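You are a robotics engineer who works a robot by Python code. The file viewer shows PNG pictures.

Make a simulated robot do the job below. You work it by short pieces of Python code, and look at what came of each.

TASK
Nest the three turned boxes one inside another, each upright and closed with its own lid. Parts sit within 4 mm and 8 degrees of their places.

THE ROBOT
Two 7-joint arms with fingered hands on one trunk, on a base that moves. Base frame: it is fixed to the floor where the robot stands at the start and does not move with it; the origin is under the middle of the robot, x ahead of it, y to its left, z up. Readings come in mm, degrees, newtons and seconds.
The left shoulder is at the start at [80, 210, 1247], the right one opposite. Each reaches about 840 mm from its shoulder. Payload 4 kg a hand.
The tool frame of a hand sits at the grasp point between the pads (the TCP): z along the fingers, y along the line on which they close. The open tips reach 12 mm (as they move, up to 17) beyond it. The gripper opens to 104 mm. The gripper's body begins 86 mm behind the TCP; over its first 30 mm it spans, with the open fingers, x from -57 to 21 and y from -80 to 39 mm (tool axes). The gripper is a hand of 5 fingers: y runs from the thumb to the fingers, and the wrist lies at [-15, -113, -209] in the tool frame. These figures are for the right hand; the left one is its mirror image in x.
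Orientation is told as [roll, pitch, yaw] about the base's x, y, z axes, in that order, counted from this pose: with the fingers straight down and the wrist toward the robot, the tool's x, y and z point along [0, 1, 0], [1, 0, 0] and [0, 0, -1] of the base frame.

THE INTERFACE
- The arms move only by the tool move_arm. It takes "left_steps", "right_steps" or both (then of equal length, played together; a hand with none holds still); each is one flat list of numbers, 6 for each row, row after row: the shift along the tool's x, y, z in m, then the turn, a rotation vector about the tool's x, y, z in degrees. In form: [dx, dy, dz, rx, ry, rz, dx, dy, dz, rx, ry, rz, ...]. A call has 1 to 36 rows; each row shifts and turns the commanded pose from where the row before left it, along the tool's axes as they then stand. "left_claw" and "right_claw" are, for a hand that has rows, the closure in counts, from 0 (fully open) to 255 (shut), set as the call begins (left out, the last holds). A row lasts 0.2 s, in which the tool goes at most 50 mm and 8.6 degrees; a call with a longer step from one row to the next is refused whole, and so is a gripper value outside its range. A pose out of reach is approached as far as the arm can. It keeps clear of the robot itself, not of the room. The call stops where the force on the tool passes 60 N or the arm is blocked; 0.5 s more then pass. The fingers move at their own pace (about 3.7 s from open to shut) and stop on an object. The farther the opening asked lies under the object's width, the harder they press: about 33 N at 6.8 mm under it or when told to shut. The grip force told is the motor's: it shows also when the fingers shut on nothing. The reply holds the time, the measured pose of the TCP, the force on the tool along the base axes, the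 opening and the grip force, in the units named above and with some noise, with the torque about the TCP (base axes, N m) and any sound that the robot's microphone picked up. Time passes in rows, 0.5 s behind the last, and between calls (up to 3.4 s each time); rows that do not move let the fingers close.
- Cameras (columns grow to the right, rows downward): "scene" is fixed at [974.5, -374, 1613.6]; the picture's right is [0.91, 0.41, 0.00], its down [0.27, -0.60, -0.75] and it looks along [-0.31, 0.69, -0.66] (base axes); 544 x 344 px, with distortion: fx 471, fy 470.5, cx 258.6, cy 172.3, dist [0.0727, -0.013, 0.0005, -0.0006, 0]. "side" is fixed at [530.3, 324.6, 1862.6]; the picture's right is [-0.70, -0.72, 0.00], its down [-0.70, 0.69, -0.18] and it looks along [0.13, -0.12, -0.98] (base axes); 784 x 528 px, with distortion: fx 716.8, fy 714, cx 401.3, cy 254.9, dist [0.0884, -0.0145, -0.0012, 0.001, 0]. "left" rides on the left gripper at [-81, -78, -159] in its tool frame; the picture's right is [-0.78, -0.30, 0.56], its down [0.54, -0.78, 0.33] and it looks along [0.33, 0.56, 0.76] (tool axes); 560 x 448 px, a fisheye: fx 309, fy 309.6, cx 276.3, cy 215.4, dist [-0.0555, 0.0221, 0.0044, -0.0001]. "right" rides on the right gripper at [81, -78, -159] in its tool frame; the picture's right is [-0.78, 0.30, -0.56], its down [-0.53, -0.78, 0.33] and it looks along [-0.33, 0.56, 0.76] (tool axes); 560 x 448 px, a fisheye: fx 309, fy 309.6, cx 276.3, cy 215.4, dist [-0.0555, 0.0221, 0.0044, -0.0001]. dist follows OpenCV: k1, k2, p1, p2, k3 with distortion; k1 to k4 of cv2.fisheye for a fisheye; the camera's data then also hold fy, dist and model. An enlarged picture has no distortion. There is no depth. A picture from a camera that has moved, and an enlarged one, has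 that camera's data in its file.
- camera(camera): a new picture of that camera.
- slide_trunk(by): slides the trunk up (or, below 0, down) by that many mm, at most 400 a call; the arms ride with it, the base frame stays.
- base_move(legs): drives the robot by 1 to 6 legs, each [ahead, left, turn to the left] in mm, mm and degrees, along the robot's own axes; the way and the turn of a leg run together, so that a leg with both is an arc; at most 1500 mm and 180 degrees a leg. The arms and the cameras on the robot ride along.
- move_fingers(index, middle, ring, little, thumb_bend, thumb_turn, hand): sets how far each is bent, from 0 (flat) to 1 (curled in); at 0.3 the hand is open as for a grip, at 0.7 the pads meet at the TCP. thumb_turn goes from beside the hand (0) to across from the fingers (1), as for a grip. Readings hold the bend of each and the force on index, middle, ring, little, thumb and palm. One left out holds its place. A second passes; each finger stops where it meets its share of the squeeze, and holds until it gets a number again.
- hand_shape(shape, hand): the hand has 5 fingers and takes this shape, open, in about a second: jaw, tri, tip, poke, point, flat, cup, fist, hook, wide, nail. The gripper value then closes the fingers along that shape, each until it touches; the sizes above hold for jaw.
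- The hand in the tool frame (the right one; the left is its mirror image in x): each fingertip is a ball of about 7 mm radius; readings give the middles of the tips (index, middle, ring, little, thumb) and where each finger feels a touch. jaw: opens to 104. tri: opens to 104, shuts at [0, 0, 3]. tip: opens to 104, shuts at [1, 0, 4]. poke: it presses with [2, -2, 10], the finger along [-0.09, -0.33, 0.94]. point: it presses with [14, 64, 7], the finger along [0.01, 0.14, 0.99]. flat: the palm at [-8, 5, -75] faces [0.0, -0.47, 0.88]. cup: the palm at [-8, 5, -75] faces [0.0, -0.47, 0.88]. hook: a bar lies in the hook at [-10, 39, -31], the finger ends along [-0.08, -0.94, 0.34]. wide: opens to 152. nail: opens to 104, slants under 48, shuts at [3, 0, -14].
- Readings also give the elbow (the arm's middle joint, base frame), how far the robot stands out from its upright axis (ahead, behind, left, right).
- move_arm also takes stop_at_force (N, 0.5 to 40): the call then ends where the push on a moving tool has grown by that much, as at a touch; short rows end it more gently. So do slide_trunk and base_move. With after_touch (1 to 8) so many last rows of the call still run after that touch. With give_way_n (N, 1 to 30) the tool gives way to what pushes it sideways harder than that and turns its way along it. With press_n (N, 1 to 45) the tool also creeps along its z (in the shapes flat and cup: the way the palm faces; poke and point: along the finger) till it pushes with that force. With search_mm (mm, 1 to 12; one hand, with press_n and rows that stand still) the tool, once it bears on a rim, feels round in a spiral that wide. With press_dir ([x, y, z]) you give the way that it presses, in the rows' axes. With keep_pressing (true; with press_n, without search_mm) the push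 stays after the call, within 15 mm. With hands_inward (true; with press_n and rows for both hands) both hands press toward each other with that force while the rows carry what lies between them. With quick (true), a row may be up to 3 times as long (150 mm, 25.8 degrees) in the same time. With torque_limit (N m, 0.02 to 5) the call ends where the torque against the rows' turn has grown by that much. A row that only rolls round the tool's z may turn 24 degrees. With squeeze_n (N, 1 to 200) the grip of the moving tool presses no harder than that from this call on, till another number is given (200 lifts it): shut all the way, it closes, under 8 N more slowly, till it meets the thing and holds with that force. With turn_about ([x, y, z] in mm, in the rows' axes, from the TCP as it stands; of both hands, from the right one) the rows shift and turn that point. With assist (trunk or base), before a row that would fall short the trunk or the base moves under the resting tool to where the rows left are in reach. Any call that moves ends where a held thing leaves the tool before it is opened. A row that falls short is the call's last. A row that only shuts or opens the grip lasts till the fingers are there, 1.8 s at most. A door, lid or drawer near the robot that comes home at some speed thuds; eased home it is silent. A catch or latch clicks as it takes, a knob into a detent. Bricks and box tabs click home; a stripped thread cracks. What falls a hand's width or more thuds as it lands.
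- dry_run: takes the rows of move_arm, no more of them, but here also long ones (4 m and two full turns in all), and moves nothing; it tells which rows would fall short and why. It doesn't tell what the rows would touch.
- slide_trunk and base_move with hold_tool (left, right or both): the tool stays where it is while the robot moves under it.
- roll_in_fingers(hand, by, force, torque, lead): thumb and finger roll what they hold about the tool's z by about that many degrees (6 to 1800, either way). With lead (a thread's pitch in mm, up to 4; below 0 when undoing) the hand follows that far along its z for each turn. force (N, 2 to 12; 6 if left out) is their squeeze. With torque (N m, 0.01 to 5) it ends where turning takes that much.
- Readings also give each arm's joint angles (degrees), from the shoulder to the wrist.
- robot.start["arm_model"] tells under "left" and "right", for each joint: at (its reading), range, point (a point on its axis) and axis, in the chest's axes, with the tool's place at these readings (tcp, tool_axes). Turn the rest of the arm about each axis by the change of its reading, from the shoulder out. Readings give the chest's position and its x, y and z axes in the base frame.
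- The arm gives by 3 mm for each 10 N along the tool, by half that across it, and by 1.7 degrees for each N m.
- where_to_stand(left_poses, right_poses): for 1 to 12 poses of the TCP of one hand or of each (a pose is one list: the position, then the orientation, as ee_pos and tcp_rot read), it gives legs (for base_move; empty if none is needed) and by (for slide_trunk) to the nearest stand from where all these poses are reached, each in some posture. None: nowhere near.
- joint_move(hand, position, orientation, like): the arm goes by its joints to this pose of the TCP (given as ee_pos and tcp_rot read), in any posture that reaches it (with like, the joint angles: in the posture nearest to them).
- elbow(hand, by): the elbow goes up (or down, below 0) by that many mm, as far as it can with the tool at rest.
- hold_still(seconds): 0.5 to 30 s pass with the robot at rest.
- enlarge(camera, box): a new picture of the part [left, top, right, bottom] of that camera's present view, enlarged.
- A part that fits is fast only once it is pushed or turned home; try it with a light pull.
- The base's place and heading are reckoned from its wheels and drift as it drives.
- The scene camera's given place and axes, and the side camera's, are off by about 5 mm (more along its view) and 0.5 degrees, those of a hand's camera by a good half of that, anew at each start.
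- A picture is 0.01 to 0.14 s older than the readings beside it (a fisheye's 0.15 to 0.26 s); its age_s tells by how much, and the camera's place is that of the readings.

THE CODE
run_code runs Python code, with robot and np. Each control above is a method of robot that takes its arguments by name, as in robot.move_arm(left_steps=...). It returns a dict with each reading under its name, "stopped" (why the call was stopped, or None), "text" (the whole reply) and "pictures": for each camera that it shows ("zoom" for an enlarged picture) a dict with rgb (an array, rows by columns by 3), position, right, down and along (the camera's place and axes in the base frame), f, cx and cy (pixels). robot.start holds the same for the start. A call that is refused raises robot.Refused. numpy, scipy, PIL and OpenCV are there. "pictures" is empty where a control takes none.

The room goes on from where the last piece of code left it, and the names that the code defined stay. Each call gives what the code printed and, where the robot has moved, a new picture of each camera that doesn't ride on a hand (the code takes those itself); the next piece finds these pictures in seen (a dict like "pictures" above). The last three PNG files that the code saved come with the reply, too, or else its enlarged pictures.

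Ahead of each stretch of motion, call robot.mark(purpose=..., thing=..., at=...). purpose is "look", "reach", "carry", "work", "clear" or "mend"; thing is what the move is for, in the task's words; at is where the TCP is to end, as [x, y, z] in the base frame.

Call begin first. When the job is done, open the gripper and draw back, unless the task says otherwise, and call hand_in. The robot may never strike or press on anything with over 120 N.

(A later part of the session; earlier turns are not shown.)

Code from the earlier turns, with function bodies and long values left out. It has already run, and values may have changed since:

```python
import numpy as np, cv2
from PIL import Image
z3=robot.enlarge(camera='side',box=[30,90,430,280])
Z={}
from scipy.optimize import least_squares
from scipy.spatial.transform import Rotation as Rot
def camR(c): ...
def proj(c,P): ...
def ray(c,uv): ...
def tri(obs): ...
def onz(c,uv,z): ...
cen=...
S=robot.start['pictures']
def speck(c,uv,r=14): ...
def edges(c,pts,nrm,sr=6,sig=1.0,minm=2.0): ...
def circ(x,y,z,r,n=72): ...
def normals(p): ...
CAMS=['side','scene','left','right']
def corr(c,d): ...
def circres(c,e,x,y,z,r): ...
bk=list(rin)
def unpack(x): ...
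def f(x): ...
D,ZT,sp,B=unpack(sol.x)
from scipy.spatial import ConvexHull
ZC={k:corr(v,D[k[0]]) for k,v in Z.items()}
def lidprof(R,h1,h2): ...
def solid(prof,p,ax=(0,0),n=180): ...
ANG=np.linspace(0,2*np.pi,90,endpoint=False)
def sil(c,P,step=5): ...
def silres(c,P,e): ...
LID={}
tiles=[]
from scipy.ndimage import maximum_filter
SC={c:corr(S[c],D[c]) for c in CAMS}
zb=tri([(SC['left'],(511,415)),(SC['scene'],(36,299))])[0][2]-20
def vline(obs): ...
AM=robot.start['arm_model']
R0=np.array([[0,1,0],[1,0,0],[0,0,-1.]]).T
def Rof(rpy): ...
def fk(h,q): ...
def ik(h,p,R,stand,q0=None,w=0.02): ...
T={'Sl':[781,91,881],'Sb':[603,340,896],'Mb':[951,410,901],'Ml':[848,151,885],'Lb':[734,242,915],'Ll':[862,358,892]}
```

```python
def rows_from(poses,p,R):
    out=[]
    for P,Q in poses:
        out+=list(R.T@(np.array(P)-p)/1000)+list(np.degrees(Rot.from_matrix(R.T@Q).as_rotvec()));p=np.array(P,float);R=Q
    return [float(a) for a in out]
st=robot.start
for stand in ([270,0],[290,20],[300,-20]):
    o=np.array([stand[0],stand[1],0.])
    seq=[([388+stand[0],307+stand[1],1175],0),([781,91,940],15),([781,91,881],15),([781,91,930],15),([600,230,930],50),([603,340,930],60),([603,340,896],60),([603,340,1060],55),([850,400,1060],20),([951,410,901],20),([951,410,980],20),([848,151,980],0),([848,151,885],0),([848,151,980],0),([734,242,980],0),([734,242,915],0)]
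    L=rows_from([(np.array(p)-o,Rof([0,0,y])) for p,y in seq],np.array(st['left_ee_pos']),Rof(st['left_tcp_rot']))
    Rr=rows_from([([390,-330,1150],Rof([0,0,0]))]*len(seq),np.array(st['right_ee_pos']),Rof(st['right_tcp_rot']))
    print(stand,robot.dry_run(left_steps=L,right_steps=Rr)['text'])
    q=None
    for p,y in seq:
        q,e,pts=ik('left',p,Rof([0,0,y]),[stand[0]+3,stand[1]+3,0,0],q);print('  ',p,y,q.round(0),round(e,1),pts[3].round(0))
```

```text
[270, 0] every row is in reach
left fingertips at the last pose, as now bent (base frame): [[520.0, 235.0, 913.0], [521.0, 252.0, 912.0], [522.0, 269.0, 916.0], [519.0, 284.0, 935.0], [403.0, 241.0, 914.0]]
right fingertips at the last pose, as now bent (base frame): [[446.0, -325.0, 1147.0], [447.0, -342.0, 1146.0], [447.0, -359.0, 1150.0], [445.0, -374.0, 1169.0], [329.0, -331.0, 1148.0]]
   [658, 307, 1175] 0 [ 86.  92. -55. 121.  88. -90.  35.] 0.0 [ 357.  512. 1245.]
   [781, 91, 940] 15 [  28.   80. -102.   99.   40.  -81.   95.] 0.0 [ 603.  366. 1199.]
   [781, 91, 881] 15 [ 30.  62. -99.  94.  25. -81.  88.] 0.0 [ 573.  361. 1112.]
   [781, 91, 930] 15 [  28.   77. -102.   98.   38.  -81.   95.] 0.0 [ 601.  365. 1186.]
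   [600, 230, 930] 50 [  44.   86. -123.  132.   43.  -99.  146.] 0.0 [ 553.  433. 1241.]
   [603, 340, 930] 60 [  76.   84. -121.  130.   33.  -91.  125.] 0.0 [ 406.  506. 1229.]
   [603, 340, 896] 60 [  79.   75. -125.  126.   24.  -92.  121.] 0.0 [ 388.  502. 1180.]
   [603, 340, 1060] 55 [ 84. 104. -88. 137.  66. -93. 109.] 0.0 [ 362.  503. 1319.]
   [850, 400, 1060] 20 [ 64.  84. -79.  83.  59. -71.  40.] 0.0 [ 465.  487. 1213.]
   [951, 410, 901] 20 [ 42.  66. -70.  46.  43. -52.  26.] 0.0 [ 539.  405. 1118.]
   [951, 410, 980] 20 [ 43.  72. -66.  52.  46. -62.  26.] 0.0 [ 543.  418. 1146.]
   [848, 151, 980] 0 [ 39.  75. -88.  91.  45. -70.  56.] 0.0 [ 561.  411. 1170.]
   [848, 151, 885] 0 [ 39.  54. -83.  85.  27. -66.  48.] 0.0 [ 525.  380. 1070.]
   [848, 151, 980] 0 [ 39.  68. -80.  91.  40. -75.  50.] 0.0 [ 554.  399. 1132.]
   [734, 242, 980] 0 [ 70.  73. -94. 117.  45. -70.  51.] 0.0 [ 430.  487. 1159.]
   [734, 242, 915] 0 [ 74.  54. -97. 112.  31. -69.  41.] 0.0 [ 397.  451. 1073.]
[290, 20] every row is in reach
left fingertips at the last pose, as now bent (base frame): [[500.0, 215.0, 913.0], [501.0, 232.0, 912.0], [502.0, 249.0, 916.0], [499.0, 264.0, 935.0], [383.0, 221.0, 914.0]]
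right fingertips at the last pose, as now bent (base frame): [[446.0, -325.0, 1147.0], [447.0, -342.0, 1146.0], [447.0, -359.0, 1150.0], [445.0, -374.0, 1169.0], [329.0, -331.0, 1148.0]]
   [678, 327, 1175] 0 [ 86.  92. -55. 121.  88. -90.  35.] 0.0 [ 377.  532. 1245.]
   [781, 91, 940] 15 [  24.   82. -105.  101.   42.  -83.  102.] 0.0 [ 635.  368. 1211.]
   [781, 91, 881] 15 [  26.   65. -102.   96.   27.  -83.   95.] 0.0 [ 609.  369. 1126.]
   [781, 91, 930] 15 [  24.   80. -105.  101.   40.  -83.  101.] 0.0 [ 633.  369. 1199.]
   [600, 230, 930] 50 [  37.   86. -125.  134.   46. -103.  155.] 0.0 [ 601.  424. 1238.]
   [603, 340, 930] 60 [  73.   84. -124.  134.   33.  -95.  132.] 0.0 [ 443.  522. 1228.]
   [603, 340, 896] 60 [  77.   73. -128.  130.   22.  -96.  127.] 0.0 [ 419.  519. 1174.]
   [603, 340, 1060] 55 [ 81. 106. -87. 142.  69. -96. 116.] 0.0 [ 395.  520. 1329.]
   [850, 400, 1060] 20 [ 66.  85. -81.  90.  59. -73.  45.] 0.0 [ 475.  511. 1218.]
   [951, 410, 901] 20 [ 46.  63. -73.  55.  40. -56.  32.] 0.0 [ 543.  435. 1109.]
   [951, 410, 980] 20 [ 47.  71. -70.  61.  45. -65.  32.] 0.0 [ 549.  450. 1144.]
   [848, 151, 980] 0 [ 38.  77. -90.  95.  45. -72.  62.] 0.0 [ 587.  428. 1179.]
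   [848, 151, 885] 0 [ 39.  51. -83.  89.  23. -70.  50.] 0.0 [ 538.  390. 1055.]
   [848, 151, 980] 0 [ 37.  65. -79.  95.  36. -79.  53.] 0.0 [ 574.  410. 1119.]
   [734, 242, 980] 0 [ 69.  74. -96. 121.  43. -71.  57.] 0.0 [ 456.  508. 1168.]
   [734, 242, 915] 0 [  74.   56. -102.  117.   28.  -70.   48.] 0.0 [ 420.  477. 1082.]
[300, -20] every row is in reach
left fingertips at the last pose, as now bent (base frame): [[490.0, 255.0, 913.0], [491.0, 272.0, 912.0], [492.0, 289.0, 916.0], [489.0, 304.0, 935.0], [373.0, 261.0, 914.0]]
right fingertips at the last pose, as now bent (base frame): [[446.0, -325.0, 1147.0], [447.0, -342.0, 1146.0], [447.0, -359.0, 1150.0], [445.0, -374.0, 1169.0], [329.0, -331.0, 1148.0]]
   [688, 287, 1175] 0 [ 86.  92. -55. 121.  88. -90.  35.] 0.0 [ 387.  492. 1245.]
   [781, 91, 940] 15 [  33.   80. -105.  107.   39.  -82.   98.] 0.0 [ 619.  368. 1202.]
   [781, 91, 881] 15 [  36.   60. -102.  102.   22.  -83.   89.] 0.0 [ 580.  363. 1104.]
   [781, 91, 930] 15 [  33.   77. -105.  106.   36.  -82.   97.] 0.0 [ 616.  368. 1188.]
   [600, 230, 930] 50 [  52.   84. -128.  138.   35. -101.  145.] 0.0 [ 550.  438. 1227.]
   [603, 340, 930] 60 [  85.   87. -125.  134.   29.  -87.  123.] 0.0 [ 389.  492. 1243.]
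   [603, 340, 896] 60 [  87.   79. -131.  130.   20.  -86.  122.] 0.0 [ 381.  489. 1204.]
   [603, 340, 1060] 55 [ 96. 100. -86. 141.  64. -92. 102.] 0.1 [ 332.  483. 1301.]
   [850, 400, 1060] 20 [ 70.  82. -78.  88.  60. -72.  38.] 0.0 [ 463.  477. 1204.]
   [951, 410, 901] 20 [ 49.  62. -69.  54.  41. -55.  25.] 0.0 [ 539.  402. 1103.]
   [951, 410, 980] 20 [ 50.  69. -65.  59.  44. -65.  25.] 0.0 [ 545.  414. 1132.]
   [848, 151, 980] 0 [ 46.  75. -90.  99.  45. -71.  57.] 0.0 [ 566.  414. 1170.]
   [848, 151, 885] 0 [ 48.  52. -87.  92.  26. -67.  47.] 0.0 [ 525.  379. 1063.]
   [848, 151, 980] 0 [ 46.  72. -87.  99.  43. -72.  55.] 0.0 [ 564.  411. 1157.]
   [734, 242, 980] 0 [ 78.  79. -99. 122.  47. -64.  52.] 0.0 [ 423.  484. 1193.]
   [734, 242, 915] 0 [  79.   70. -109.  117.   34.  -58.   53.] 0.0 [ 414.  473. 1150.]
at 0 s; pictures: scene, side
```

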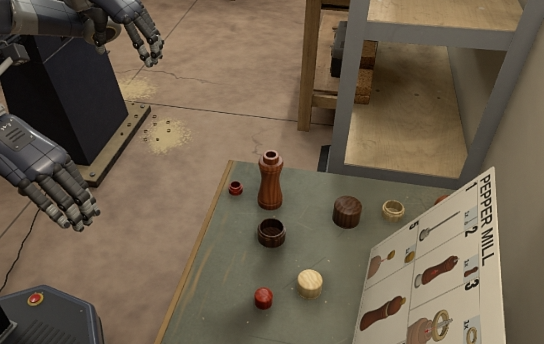

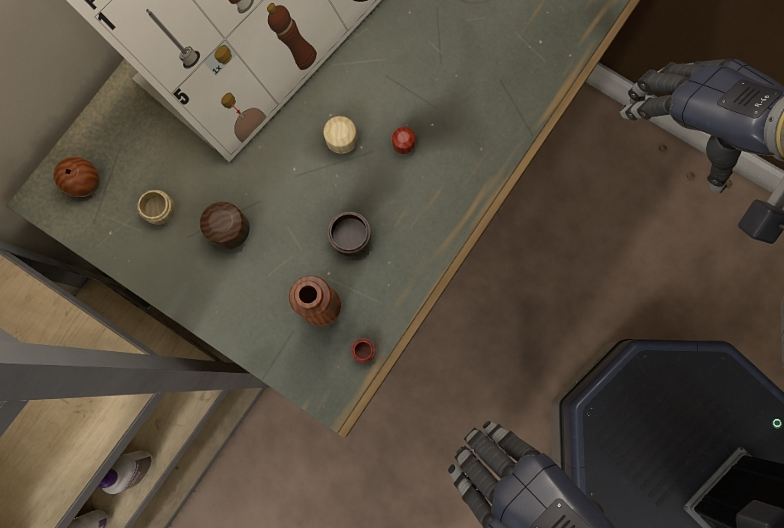

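```python
robot.mark(purpose='reach',thing='lid of the small box',at=[673,307,1175])
r=robot.base_move(legs=[[285,0,0]]);print(r['text'])
r=robot.hand_shape(shape='tri',hand='left');print(r['text'])
cl=robot.camera(camera='left');print(cl['text'])
Image.fromarray(cl['pictures']['left']['rgb']).resize((1120,896),Image.LANCZOS).save('l.png')
```

```text
clock: 2.7
left_ee_pos: [673.6, 305.8, 1173.9]
left_tcp_rot: [-0.1, 0.3, -0.3]
left_contact_force: [-0.1, 0.3, -0.3]
left_wrist_torque: [-0.02, 0.01, 0.07]
left_opening: 104.1
left_grip_force: 0.0
left_shape: jaw
left_bend: [0.3, 0.3, 0.3, 0.3, 0.3, 0.97]
left_finger forces: [0.0, 0.0, 0.0, 0.0, 0.1, 0.0]
left_fingertips: [[-5.9, 57.5, 2.7], [11.0, 58.2, 3.7], [27.6, 60.3, -0.3], [43.2, 57.5, -18.2], [0.6, -58.4, 1.7]]
left_joint angles: [67.6, 73.4, -36.6, 121.0, 72.9, -115.3, 31.3]
left_elbow: [464.8, 476.2, 1144.9]
right_ee_pos: [798.8, -45.9, 1132.9]
right_tcp_rot: [0.0, 0.2, -0.2]
right_contact_force: [-0.3, 0.1, -0.1]
right_wrist_torque: [0.02, -0.01, 0.0]
right_opening: 103.7
right_grip_force: 0.1
right_shape: jaw
right_bend: [0.3, 0.3, 0.3, 0.3, 0.3, 0.97]
right_finger forces: [0.0, 0.0, 0.1, 0.0, 0.0, 0.1]
right_fingertips: [[5.7, 58.5, 3.1], [-11.6, 58.7, 4.0], [-28.2, 59.5, -0.2], [-43.5, 56.5, -18.9], [0.3, -59.0, 2.0]]
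right_joint angles: [-43.4, 59.9, 23.6, 97.6, -37.6, -111.6, -3.4]
right_elbow: [541.5, -31.9, 1079.7]
trunk travel left (down, up): [-622.0, 218.0]
robot x, y, heading: [286.2, -0.6, -0.4]
stands out: [591.0, 270.0, 553.0, 299.0]
chest position: [288.1, 2.0, 1246.3]
chest axes: [[1.0, -0.0029, -0.0032], [0.0029, 1.0, -0.0015], [0.0032, 0.0015, 1.0]]
clock: 3.6
left_ee_pos: [672.9, 305.8, 1174.3]
left_tcp_rot: [-0.1, 0.0, -0.1]
left_contact_force: [-0.9, 0.2, 0.7]
left_wrist_torque: [0.02, 0.01, 0.04]
left_opening: 102.0
left_grip_force: 0.1
left_shape: tri
left_bend: [0.31, 0.3, 0.92, 0.92, 0.3, 0.97]
left_finger forces: [0.1, 0.0, 0.1, 0.0, 0.1, 0.1]
left_fingertips: [[-8.6, 57.7, 3.7], [9.1, 59.2, 4.4], [25.4, -7.3, -49.6], [37.3, -8.8, -54.9], [0.6, -58.4, 1.7]]
left_joint angles: [67.6, 73.4, -36.5, 121.1, 73.0, -115.4, 31.3]
left_elbow: [461.6, 474.5, 1145.6]
right_ee_pos: [797.8, -45.0, 1133.7]
right_tcp_rot: [0.0, 0.1, -0.2]
right_contact_force: [-0.1, 0.4, 0.6]
right_wrist_torque: [-0.03, 0.02, -0.01]
right_opening: 103.7
right_grip_force: 0.0
right_shape: jaw
right_bend: [0.3, 0.3, 0.3, 0.3, 0.3, 0.97]
right_finger forces: [0.0, 0.0, 0.0, 0.0, 0.1, 0.0]
right_fingertips: [[5.7, 58.5, 3.1], [-11.6, 58.7, 4.0], [-28.2, 59.5, -0.2], [-43.5, 56.5, -18.9], [0.3, -59.0, 2.0]]
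right_joint angles: [-43.4, 59.9, 23.6, 97.7, -37.6, -111.6, -3.4]
right_elbow: [541.5, -31.9, 1079.7]
trunk travel left (down, up): [-622.0, 218.0]
robot x, y, heading: [286.2, -0.6, -0.4]
stands out: [590.0, 270.0, 553.0, 299.0]
chest position: [288.2, 1.1, 1247.0]
chest axes: [[1.0, -0.0029, -0.0022], [0.0029, 1.0, -0.0015], [0.0022, 0.0014, 1.0]]
taken
at 4 s; pictures: scene, side, l.png
```

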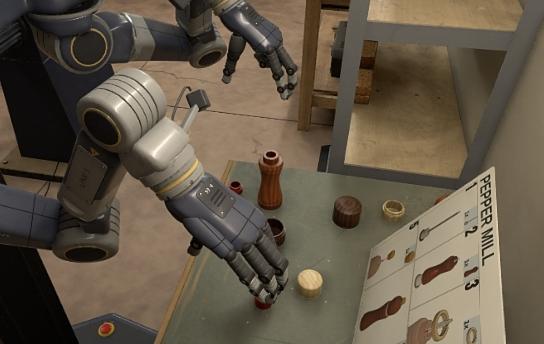

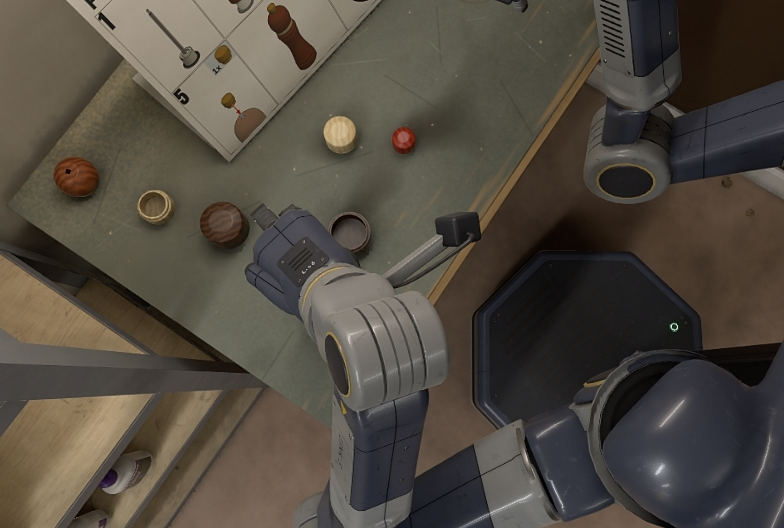

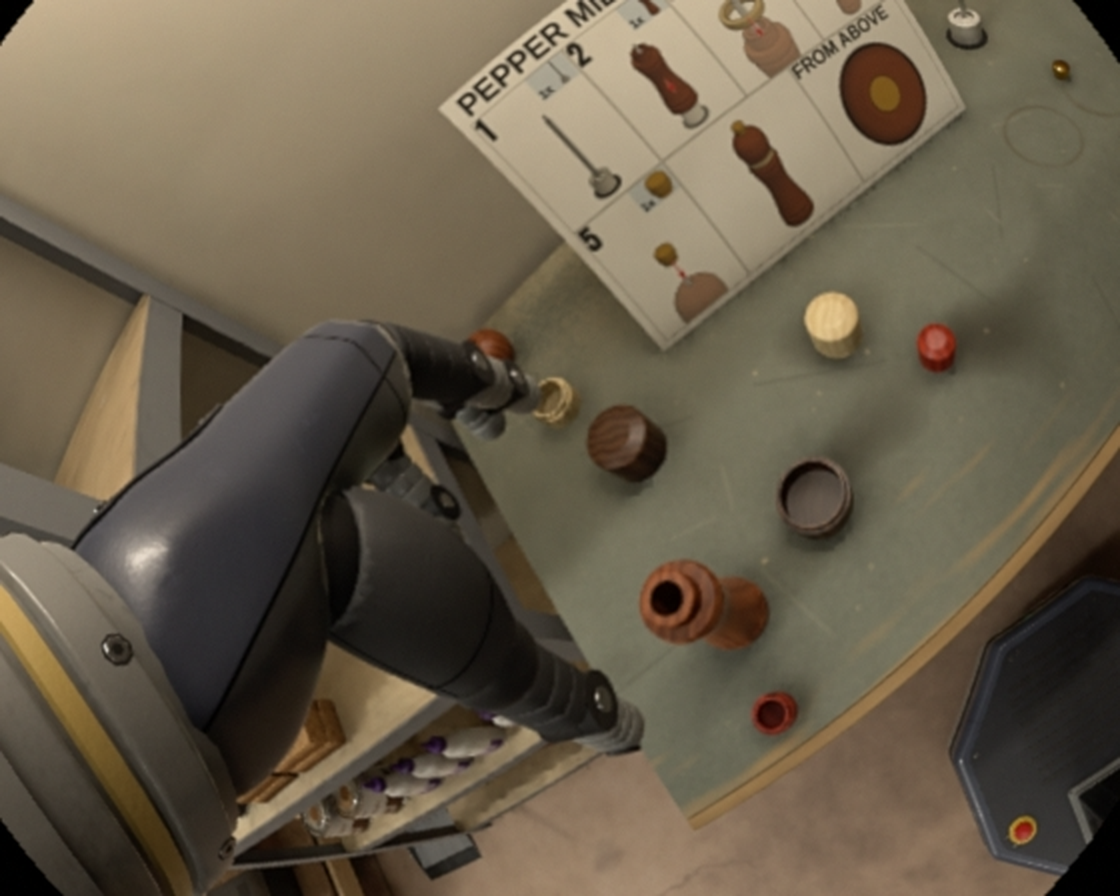

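```python
def zoom(cam,uv,half):
    H,W=S[cam]['rgb'].shape[:2];u,v=uv
    hv=half if cam in('left','right') else half*H/W
    box=[int(max(0,u-half)),int(max(0,v-hv)),int(min(W,u+half)),int(min(H,v+hv))]
    return robot.enlarge(camera=cam,box=box)['pictures']['zoom']
def blobs(c,s,thr=5):
    g=c['rgb'][...,0].astype(np.float32);a=cv2.GaussianBlur(g,(0,0),s);d=a-cv2.GaussianBlur(g,(0,0),3*s)
    out=[]
    for v,u in np.argwhere((d==maximum_filter(d,int(8*s)|1))&(d>thr)):
        R=int(5*s)
        if u<R or v<R or u>=g.shape[1]-R or v>=g.shape[0]-R: continue
        ring=a[np.round(v+(R-1)*np.sin(ANG)).astype(int),np.round(u+(R-1)*np.cos(ANG)).astype(int)]
        if a[v,u]-ring.max()>0.6*(a[v,u]-ring.min()): out.append(np.r_[speck(c,(u,v),R),d[v,u]])
    return np.array(out).reshape(-1,3)
MAP=[v for v in sp.values()]
views=[ZC[k] for k in ZC if k[0]=='side']
for u in range(90,620,110):
    for v in range(45,300,70): views.append(corr(zoom('side',(u,v),70),D['side']))
for c in views:
    b=blobs(c,max(1.2,c['f']/2000),4)
    if len(b)==0: continue
    for P,bb in zip(onz(c,b[:,:2],ZT),b):
        u,v=int(bb[0]),int(bb[1]);col=np.median(c['rgb'][max(0,v-12):v+12,max(0,u-12):u+12].reshape(-1,3),0)
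        if col[1]>=col[0]-6 and col[1]>col[2]+5 and min(np.linalg.norm(P-m) for m in MAP)>3: MAP.append(P)
MAP=np.array(MAP);print(len(MAP))
def register(cam,d0,centres=None,half=60,tol=5):
    full=robot.camera(camera=cam)['pictures'][cam];cf=corr(full,d0)
    uv=proj(cf,MAP);vis=[i for i in range(len(MAP)) if 150<uv[i,0]<540 and 20<uv[i,1]<430] if cam=='left' else [i for i in range(len(MAP)) if 20<uv[i,0]<400 and 20<uv[i,1]<430]
    obs=[];done=set()
    for i in vis:
        if i in done: continue
        dist=np.linalg.norm(MAP[i]-cf['position'])
        z=zoom(cam,uv[i],half);zc=corr(z,d0);b=blobs(z,max(1.3,0.55*z['f']/dist),3)
        if not len(b): continue
        Q=onz(zc,b[:,:2],ZT)
        for j in vis:
            e=np.linalg.norm(Q-MAP[j],axis=1)
            if j not in done and e.min()<tol: obs.append((z,j,b[e.argmin(),:2]));done.add(j)
    g=lambda d:np.r_[np.concatenate([proj(corr(z,d),MAP[j])[0]-p for z,j,p in obs]),(d-d0)/np.array([3,3,3,.5,.5,.5])*0.5]
    s=least_squares(g,d0,loss='soft_l1');s=least_squares(g,s.x,loss='cauchy',f_scale=0.7)
    e=np.linalg.norm(s.fun[:-6].reshape(-1,2),axis=1);print('reg',cam,len(obs),'inliers',(e<1.5).sum(),'med',np.median(e).round(2),s.x)
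    return s.x,full
REG=[]
d,full=register('left',D['left'],tol=8);REG.append((d,full,r))
print(D['left'],corr(full,d)['position']-full['position'])
im=S['side']['rgb'].copy()
for a in proj(SC['side'],MAP): cv2.circle(im,(int(a[0]),int(a[1])),4,(0,255,0),1)
Image.fromarray(im).save('map.png')
def tips_w(r,h='left'): return np.array(r[h+'_fingertips'])@Rof(r[h+'_tcp_rot']).T+r[h+'_ee_pos']
def drawballs(c,Ps,rad=7,im=None):
    im=np.clip(c['rgb']*1.3,0,255).astype(np.uint8) if im is None else im
    for P in Ps:
        v=P-c['position'];v/=np.linalg.norm(v);a=np.cross(v,[0.1,0.2,1]);a/=np.linalg.norm(a);b=np.cross(v,a)
        for q in proj(c,np.vstack([P,P+rad*(np.outer(np.cos(ANG[::3]),a)+np.outer(np.sin(ANG[::3]),b))])): cv2.circle(im,(int(round(q[0])),int(round(q[1]))),1,(0,255,0),-1)
    return im
tw=tips_w(r);t1=[];t2=[]
for i in (0,4):
    z=corr(zoom('scene',proj(SC['scene'],tw[i])[0],30),D['scene']);t1.append(drawballs(z,tw[[0,1,4]]))
    z=corr(zoom('left',proj(full,tw[i])[0],40),D['left']);t2.append(drawballs(z,tw[[0,1,4]]))
Image.fromarray(np.hstack(t1)).save('t1.png');Image.fromarray(np.hstack(t2)).save('t2.png')
```

```text
45
reg left 26 inliers 26 med 0.26 [ 2.25  0.11  2.25  0.13 -0.03 -0.07]
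[ 2.61 -0.85  2.15  0.01 -0.11 -0.1 ] [ 0.49 -0.94 -3.  ]
at 4 s; pictures: map.png, t1.png, t2.png
```

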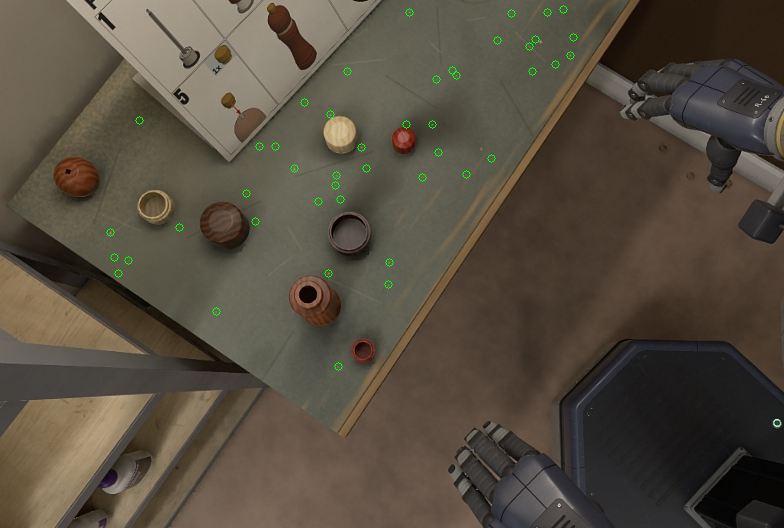

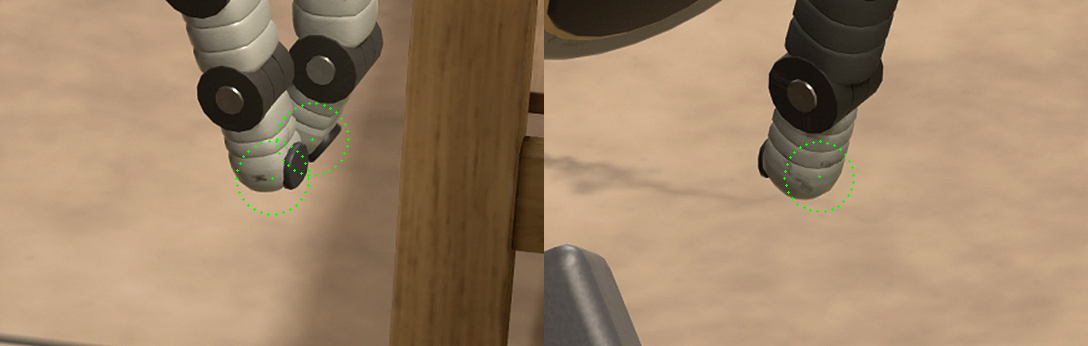

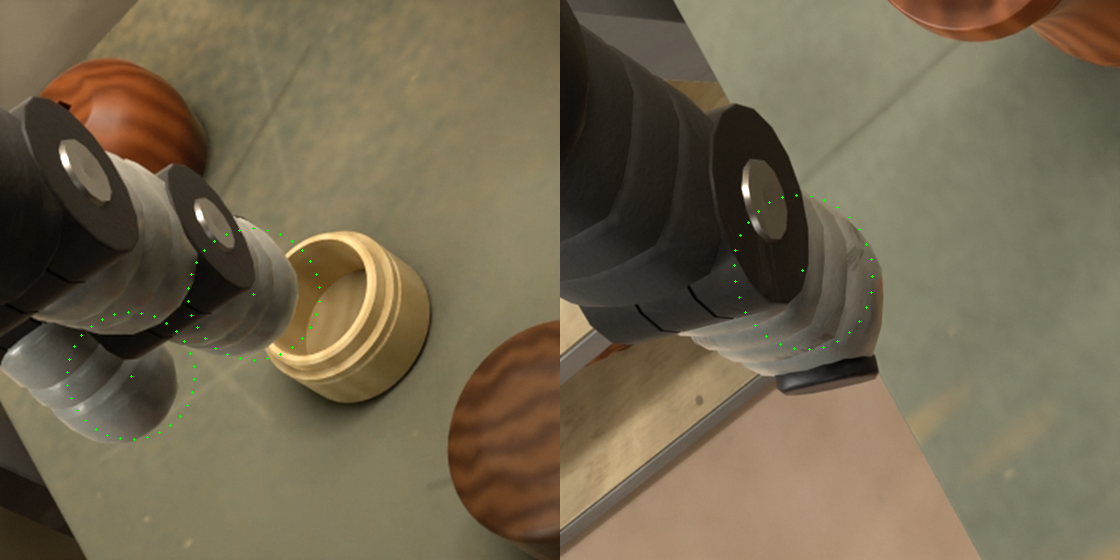

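```python
from scipy.ndimage import gaussian_filter1d
def path(p0,e0,wps,vmax=40,wmax=6.5,rnd=18,n=None,nmin=3):
    W=np.array([list(p0)+list(e0)]+[list(p)+(list(e) if np.ndim(e) else [0,0,e]) for p,e in wps],float)
    k=vmax/wmax;ds=np.maximum(np.linalg.norm(np.diff(W[:,:3],axis=0),axis=1),k*np.linalg.norm(np.diff(W[:,3:],axis=0),axis=1))+1e-6
    s=np.r_[0,np.cumsum(ds)];N=1000;t=np.linspace(0,s[-1],N);X=np.c_[tuple(np.interp(t,s,W[:,i]) for i in range(6))]
    if len(wps)>1:
        E=np.vstack([2*X[0]-X[:0:-1],X,2*X[-1]-X[-2::-1]]);X=gaussian_filter1d(E,rnd/s[-1]*N,axis=0)[N-1:2*N-1]
    if n is None: n=max(nmin,int(np.ceil(s[-1]/vmax))+3)
    v=np.array([min(1,(i+.6)/3,(n-i-.5)/4) for i in range(n)]);u=np.cumsum(v)/v.sum()
    return np.c_[tuple(np.interp(u,np.linspace(0,1,N),X[:,i]) for i in range(6))]
def mkrows(r,wps,h='left',**kw):
    p0=np.array(r[h+'_ee_pos']);e0=np.array(r[h+'_tcp_rot']);X=path(p0,e0,wps,**kw)
    return rows_from([(x[:3],Rof(x[3:])) for x in X],p0,Rof(e0))
def show(r):
    print('t',r['clock'],'stopped',r['stopped'])
    for k in ('ee_pos','tcp_rot','contact_force','wrist_torque','opening','grip_force','finger forces','joint angles','elbow'): print('  ',k,r['left_'+k],end=';')
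    print('\n   tips',np.array(r['left_fingertips'])[[0,1,4]].tolist(),'chest',r['chest position'])
    for l in r['text'].split('\n'):
        if l.split(':')[0] not in robot.start: print('   >>',l)
L=mkrows(r,[([780.6,91.2,1010],15),([780.6,91.2,920],15)],n=16,rnd=30)
Rr=mkrows(r,[([680,-330,1150],0)],h='right',n=11)+[0.]*30
print(np.linalg.norm(np.reshape(L,(-1,6))[:,:3],axis=1)*1000,np.linalg.norm(np.reshape(Rr,(-1,6))[:,:3],axis=1)*1000)
dr=robot.dry_run(left_steps=L,right_steps=Rr)['text'];print(dr)
if dr.startswith('every row'):
    robot.mark(purpose='reach',thing='lid of the small box',at=[780.6,91.2,920])
    r=robot.move_arm(left_steps=L,right_steps=Rr,left_claw=135);show(r)
    d,full=register('left',d,tol=6);REG.append((d,full,r))
    tw=tips_w(r)
    z=corr(zoom('scene',proj(SC['scene'],[781,91,905])[0],45),D['scene']);Image.fromarray(drawballs(z,tw[[0,1,4]])).resize((1088,692)).save('t1.png')
    z=corr(zoom('left',proj(full,[781,91,905])[0],90),d);Image.fromarray(drawballs(z,tw[[0,1,4]])).save('t2.png')
```

```text
[ 6.05 16.12 26.2  30.23 30.23 30.23 30.23 30.23 30.14 29.36 27.29 27.21 25.55 18.77 11.32  3.77] [ 8.13 21.67 35.22 40.63 40.63 40.63 40.63 35.55 25.4  15.24  5.08  0.    0.    0.    0.    0.  ]
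every row is in reach
left fingertips at the last pose, as now bent (base frame): [[837.0, 96.0, 917.0], [833.0, 114.0, 916.0], [766.0, 112.0, 971.0], [761.0, 123.0, 976.0], [722.0, 75.0, 919.0]]
right fingertips at the last pose, as now bent (base frame): [[738.0, -325.0, 1148.0], [739.0, -342.0, 1147.0], [739.0, -359.0, 1151.0], [737.0, -374.0, 1170.0], [621.0, -331.0, 1149.0]]
t 7.8 stopped None
   ee_pos [780.7, 89.5, 920.4];   tcp_rot [0.3, 0.2, 15.0];   contact_force [-0.1, 0.2, 0.0];   wrist_torque [-0.02, 0.01, 0.02];   opening 47.8;   grip_force 0.1;   finger forces [0.1, 0.0, 0.1, 0.0, 0.0, 0.0];   joint angles [30.8, 63.9, -94.6, 101.5, 26.7, -88.9, 86.6];   elbow [585.5, 363.1, 1119.2];
   tips [[-8.7, 30.8, 3.9], [8.8, 32.3, 4.5], [0.2, -31.8, 2.7]] chest [287.7, -0.2, 1247.0]
   >> left joints allow a turn about the tool's z of: [230.0, -100.0]
   >> right joints allow a turn about the tool's z of: [170.0, -30.0]
reg left 10 inliers 10 med 0.48 [-0.22  0.95  2.72 -0.02 -0.05  0.07]
at 8 s; pictures: scene, side, t1.png, t2.png
```

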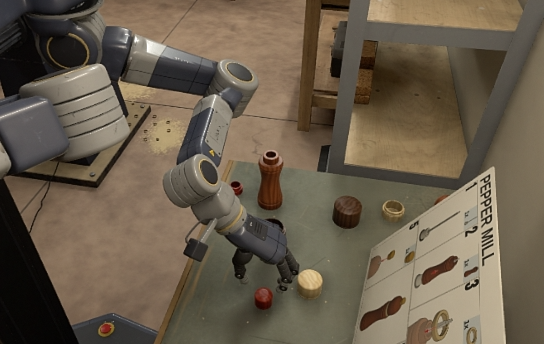

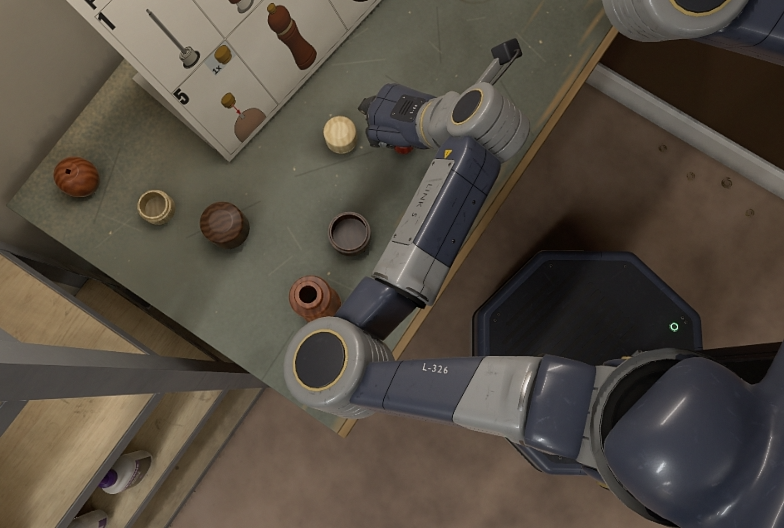

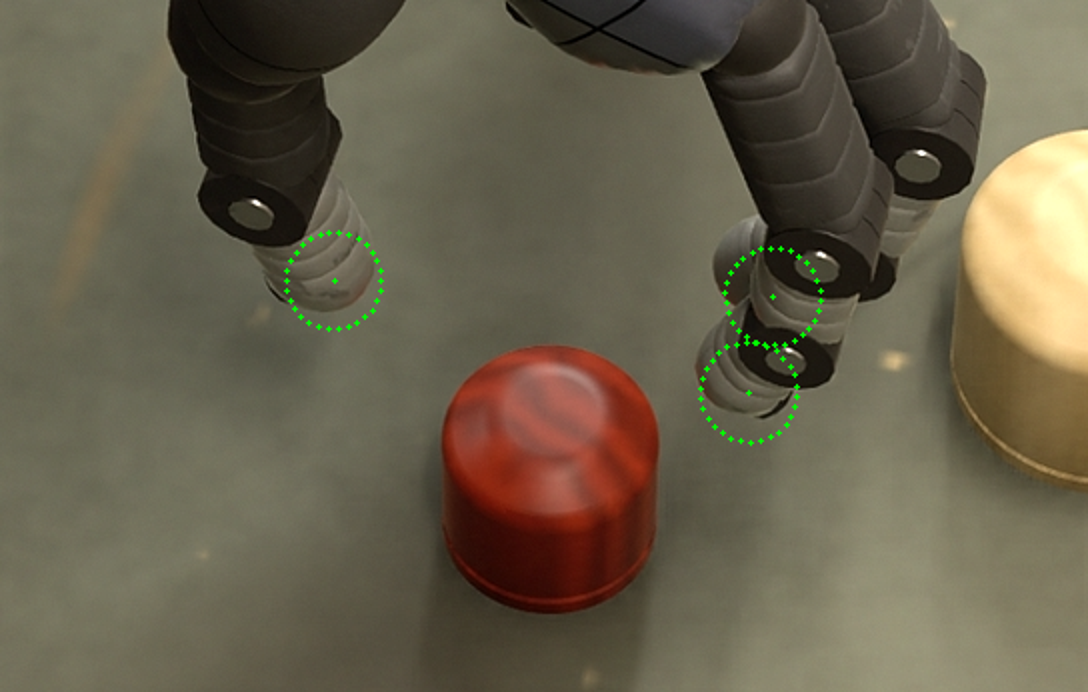

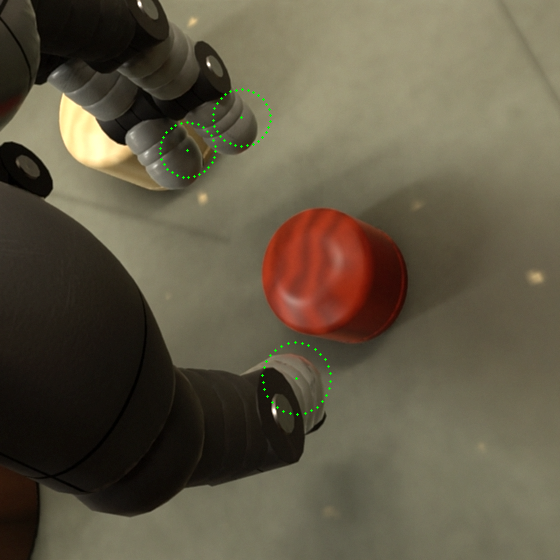

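```python
zs=corr(zoom('scene',proj(SC['scene'],[781,91,905])[0],45),D['scene']);zl=z
for i,a,b in [(4,(323,262),(294,388)),(0,(742,372),(231,128)),(1,(762,268),(176,163))]:
    P,e=tri([(zs,np.array(a)/2),(zl,b)]);print(i,P,P-tw[i],e)
for dd,ff,rr in REG:
    c=corr(ff,dd);R=Rof(rr['left_tcp_rot'])
    print('cam shift',c['position']-ff['position'],'cam in tool',R.T@(ff['position']-rr['left_ee_pos']))
t=[]
for i in (0,4):
    t.append(drawballs(corr(zoom('left',proj(full,tw[i])[0],35),d),tw[[0,1,4]]))
Image.fromarray(np.hstack(t)).save('t2.png')
t=[]
for i in (0,4):
    t.append(drawballs(corr(zoom('scene',proj(SC['scene'],tw[i])[0],20),D['scene']),tw[[0,1,4]]))
Image.fromarray(np.hstack(t)).save('t1.png')
```

```text
4 [747.85  81.73 919.89] [-2.07  0.26  2.08] [0.5970395171563428, 0.5970395171562288]
0 [810.67  91.93 916.64] [-2.01  2.85  0.3 ] [0.22704254187711542, 0.22704254187710277]
1 [806.63 109.66 916.75] [-2.97  3.28  0.92] [0.08698354780915267, 0.08698354780918247]
cam shift [ 0.49 -0.94 -3.  ] cam in tool [ -80.82  -78.86 -160.36]
cam shift [ 0.39  1.76 -2.26] cam in tool [ -80.92  -79.5  -159.05]
at 8 s; pictures: t2.png, t1.png
```

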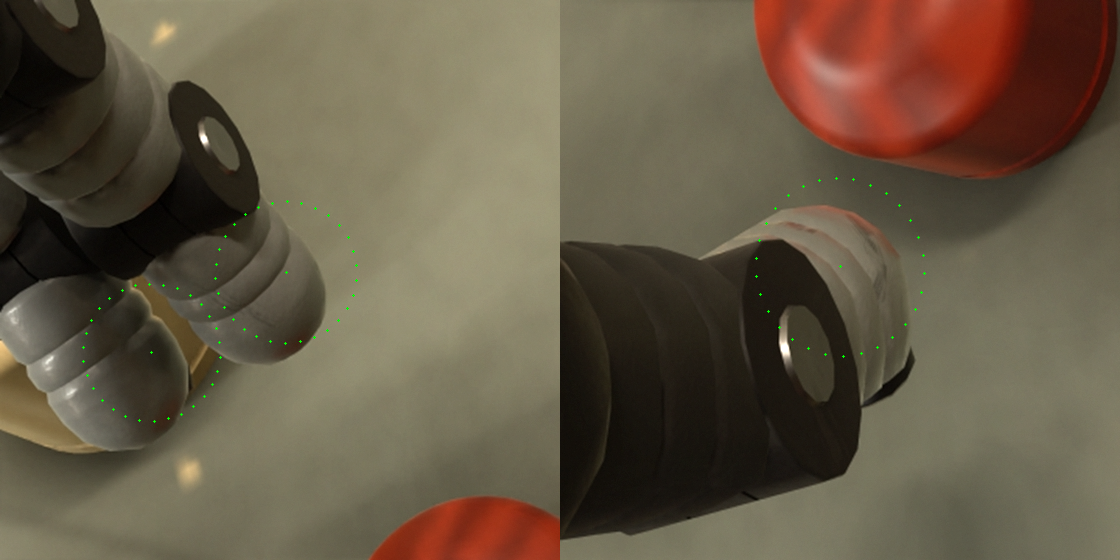

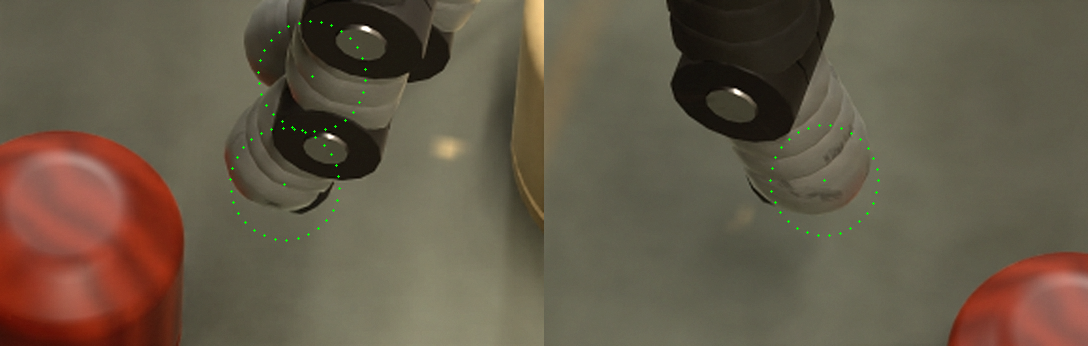

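```python
tgt=[782.0,89.0,880.3]
robot.mark(purpose='reach',thing='lid of the small box',at=tgt)
r=robot.move_arm(left_steps=mkrows(r,[(tgt,15)],n=5));show(r)
r=robot.move_arm(left_steps=[0.]*6,left_claw=255,squeeze_n=25);show(r)
def look(P,hs=30,hl=60):
    global zs,zl
    zs=corr(zoom('scene',proj(SC['scene'],P)[0],hs),D['scene']);zl=corr(zoom('left',proj(full,P)[0],hl),d)
    Image.fromarray(np.hstack([cv2.resize(zs['rgb'],(880,560),interpolation=cv2.INTER_CUBIC),zl['rgb']])).save('look.png')
d,full=register('left',d,tol=5);REG.append((d,full,r));look([781,91,877])
```

```text
t 9.2 stopped None
   ee_pos [780.3, 91.3, 880.6];   tcp_rot [-0.2, 0.3, 14.9];   contact_force [0.1, 0.5, -0.3];   wrist_torque [0.0, 0.02, -0.01];   opening 47.8;   grip_force 0.1;   finger forces [0.0, 0.0, 0.1, 0.0, 0.1, 0.1];   joint angles [31.5, 60.5, -99.2, 97.9, 22.4, -83.6, 88.6];   elbow [579.3, 363.5, 1103.5];
   tips [[-8.7, 30.8, 3.9], [8.8, 32.3, 4.5], [0.2, -31.8, 2.7]] chest [287.7, -0.2, 1246.6]
   >> left joints allow a turn about the tool's z of: [60.0, -110.0]
t 10.9 stopped None
   ee_pos [780.1, 91.2, 880.7];   tcp_rot [-0.2, 0.3, 14.9];   contact_force [-0.1, -0.1, 0.2];   wrist_torque [0.0, -0.03, 0.0];   opening 23.8;   grip_force 18.7;   finger forces [8.7, 8.3, 0.0, 0.1, 16.5, 0.0];   joint angles [31.5, 60.5, -99.2, 97.9, 22.4, -83.6, 88.6];   elbow [579.3, 363.5, 1103.5];
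   tips [[-10.3, 18.6, 4.3], [8.5, 19.3, 4.3], [1.0, -20.6, 2.7]] chest [287.7, -0.2, 1246.6]
   >> left_mean force: [-0.03, -0.16, 0.15]
   >> left_touch: [[-8.6, 15.0, 3.3], [7.4, 15.0, 3.8], -, -, [0.5, -16.3, 2.8]]
   >> right_mean force: [0.23, -0.11, 0.05]
   >> left joints allow a turn about the tool's z of: [60.0, -110.0]
reg left 8 inliers 8 med 0.39 [ 0.69  0.36  2.45 -0.12  0.    0.04]
at 11 s; pictures: scene, side, look.png
```

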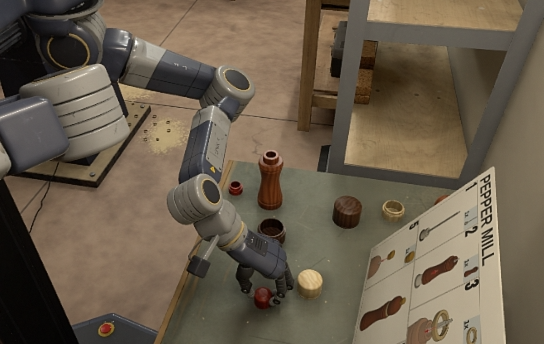

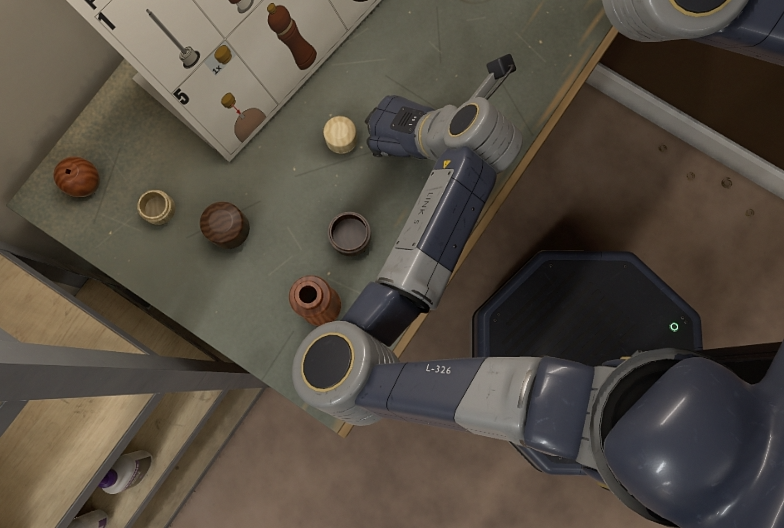

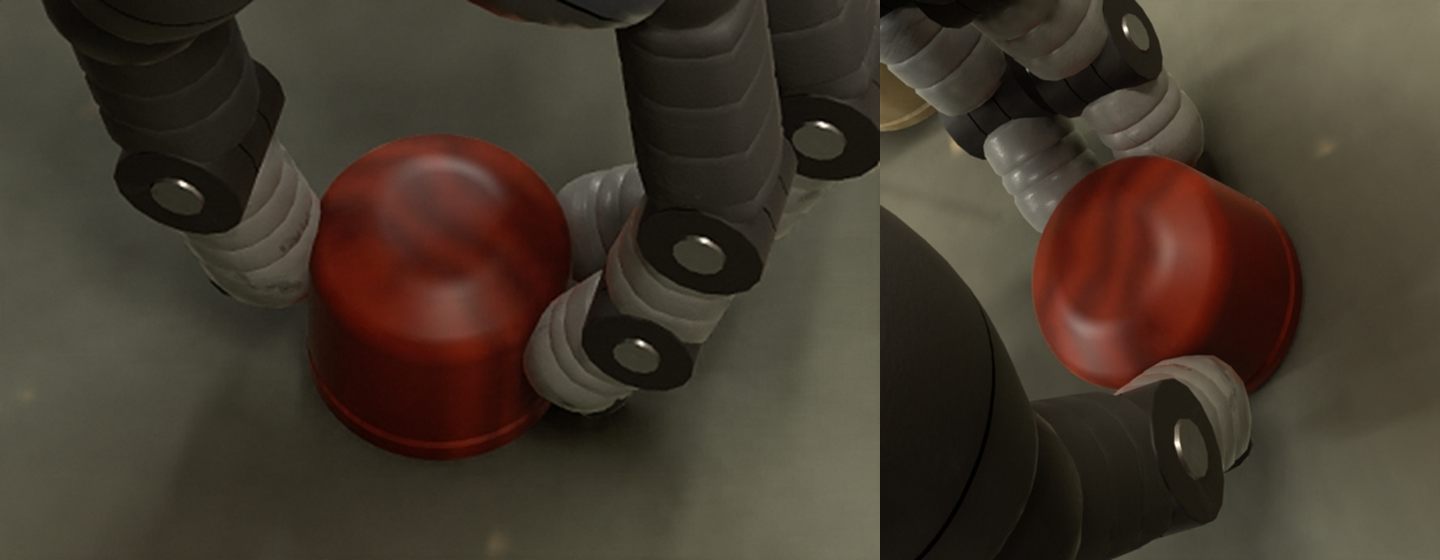

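```python
PROF={'Sl':lidprof(16.36,22.52,25.7),'Ml':lidprof(22.86,31.29,35.9),'Ll':lidprof(29.33,42.0,45.7)}
def fitsolid(prof,x0,views,srs=(25,12,6,3),name='fit.png',tiltsig=10):
    x=np.array(x0,float);mk=lambda x:solid(prof,x[:3],x[3:5])
    for sr in srs:
        E=[]
        for c in views:
            q,n=sil(c,mk(x),4);e,ok,m=edges(c,q,n,sr);H,W=c['rgb'].shape[:2]
            ok&=(e[:,0]>2)&(e[:,0]<W-2)&(e[:,1]>2)&(e[:,1]<H-2);E.append(e[ok])
        xa=x.copy()
        s=least_squares(lambda y:np.concatenate([silres(c,mk(xa+y),e) for c,e in zip(views,E)]+[(xa+y)[3:]/tiltsig]),np.zeros(5),loss='cauchy',f_scale=max(0.5,sr/12));x=xa+s.x
    ims=[]
    for c,e in zip(views,E):
        im=np.clip(c['rgb']*1.4,0,255).astype(np.uint8);q,n=sil(c,mk(x),8)
        for a in q: cv2.circle(im,tuple(int(round(t)) for t in a),1,(0,255,0),-1)
        ims.append(cv2.resize(im,(int(im.shape[1]*560/im.shape[0]),560)))
    Image.fromarray(np.hstack(ims)).save(name)
    print('fit',x,'inl',[(int((abs(silres(c,mk(x),e))<1).sum()),len(e)) for c,e in zip(views,E)]);return x
def intool(x,r): return Rof(r['left_tcp_rot']).T@(x[:3]-r['left_ee_pos'])
x=fitsolid(PROF['Sl'],[780,91.5,ZT,0,0],[zs,zl]);print(intool(x,r));xin=intool(x,r)
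cc=corr(full,d);incam=camR(cc)@(x[:3]-cc['position']);print(incam)
tgt=[602.5,339.5,914]
L=mkrows(r,[([780,91,935],15),([640,150,935],42),([585,270,930],58),(tgt,60)],rnd=18)
dr=robot.dry_run(left_steps=L)['text'];print(len(L)//6,dr)
if dr.startswith('every row') and max(abs(x[3:]))<4:
    robot.mark(purpose='carry',thing='lid of the small box',at=tgt)
    r=robot.move_arm(left_steps=L);show(r)
    full=robot.camera(camera='left')['pictures']['left'];look([603,340,892],25,70)
    Image.fromarray(full['rgb']).save('l.png')
```

```text
fit [779.52  91.44 863.45   1.78   0.36] inl [(71, 135), (115, 167)]
[ 0.44 -0.41 17.25]
[ 10.15  42.61 203.39]
14 every row is in reach
left fingertips at the last pose, as now bent (base frame): [[620.0, 348.0, 909.0], [605.0, 358.0, 909.0], [577.0, 344.0, 972.0], [567.0, 349.0, 978.0], [592.0, 319.0, 910.0]]
t 14.2 stopped None
   ee_pos [602.5, 338.0, 912.0];   tcp_rot [-0.3, -0.2, 60.0];   contact_force [-1.3, 0.3, 0.1];   wrist_torque [0.0, 0.01, 0.02];   opening 21.9;   grip_force 24.7;   finger forces [13.1, 12.0, 0.0, 0.0, 24.4, 0.0];   joint angles [75.6, 85.7, -128.3, 131.6, 29.0, -89.0, 131.6];   elbow [425.2, 501.2, 1235.1];
   tips [[-8.7, 17.9, 4.4], [8.9, 19.0, 3.8], [1.0, -20.6, 2.7]] chest [286.9, 1.8, 1246.5]
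   >> left_touch: [[-7.0, 14.8, 3.9], [6.7, 14.9, 3.9], -, -, [-0.3, -16.0, 3.0]]
   >> left joints allow a turn about the tool's z of: [40.0, -60.0]
at 14 s; pictures: scene, side, fit.png, look.png, l.png
```

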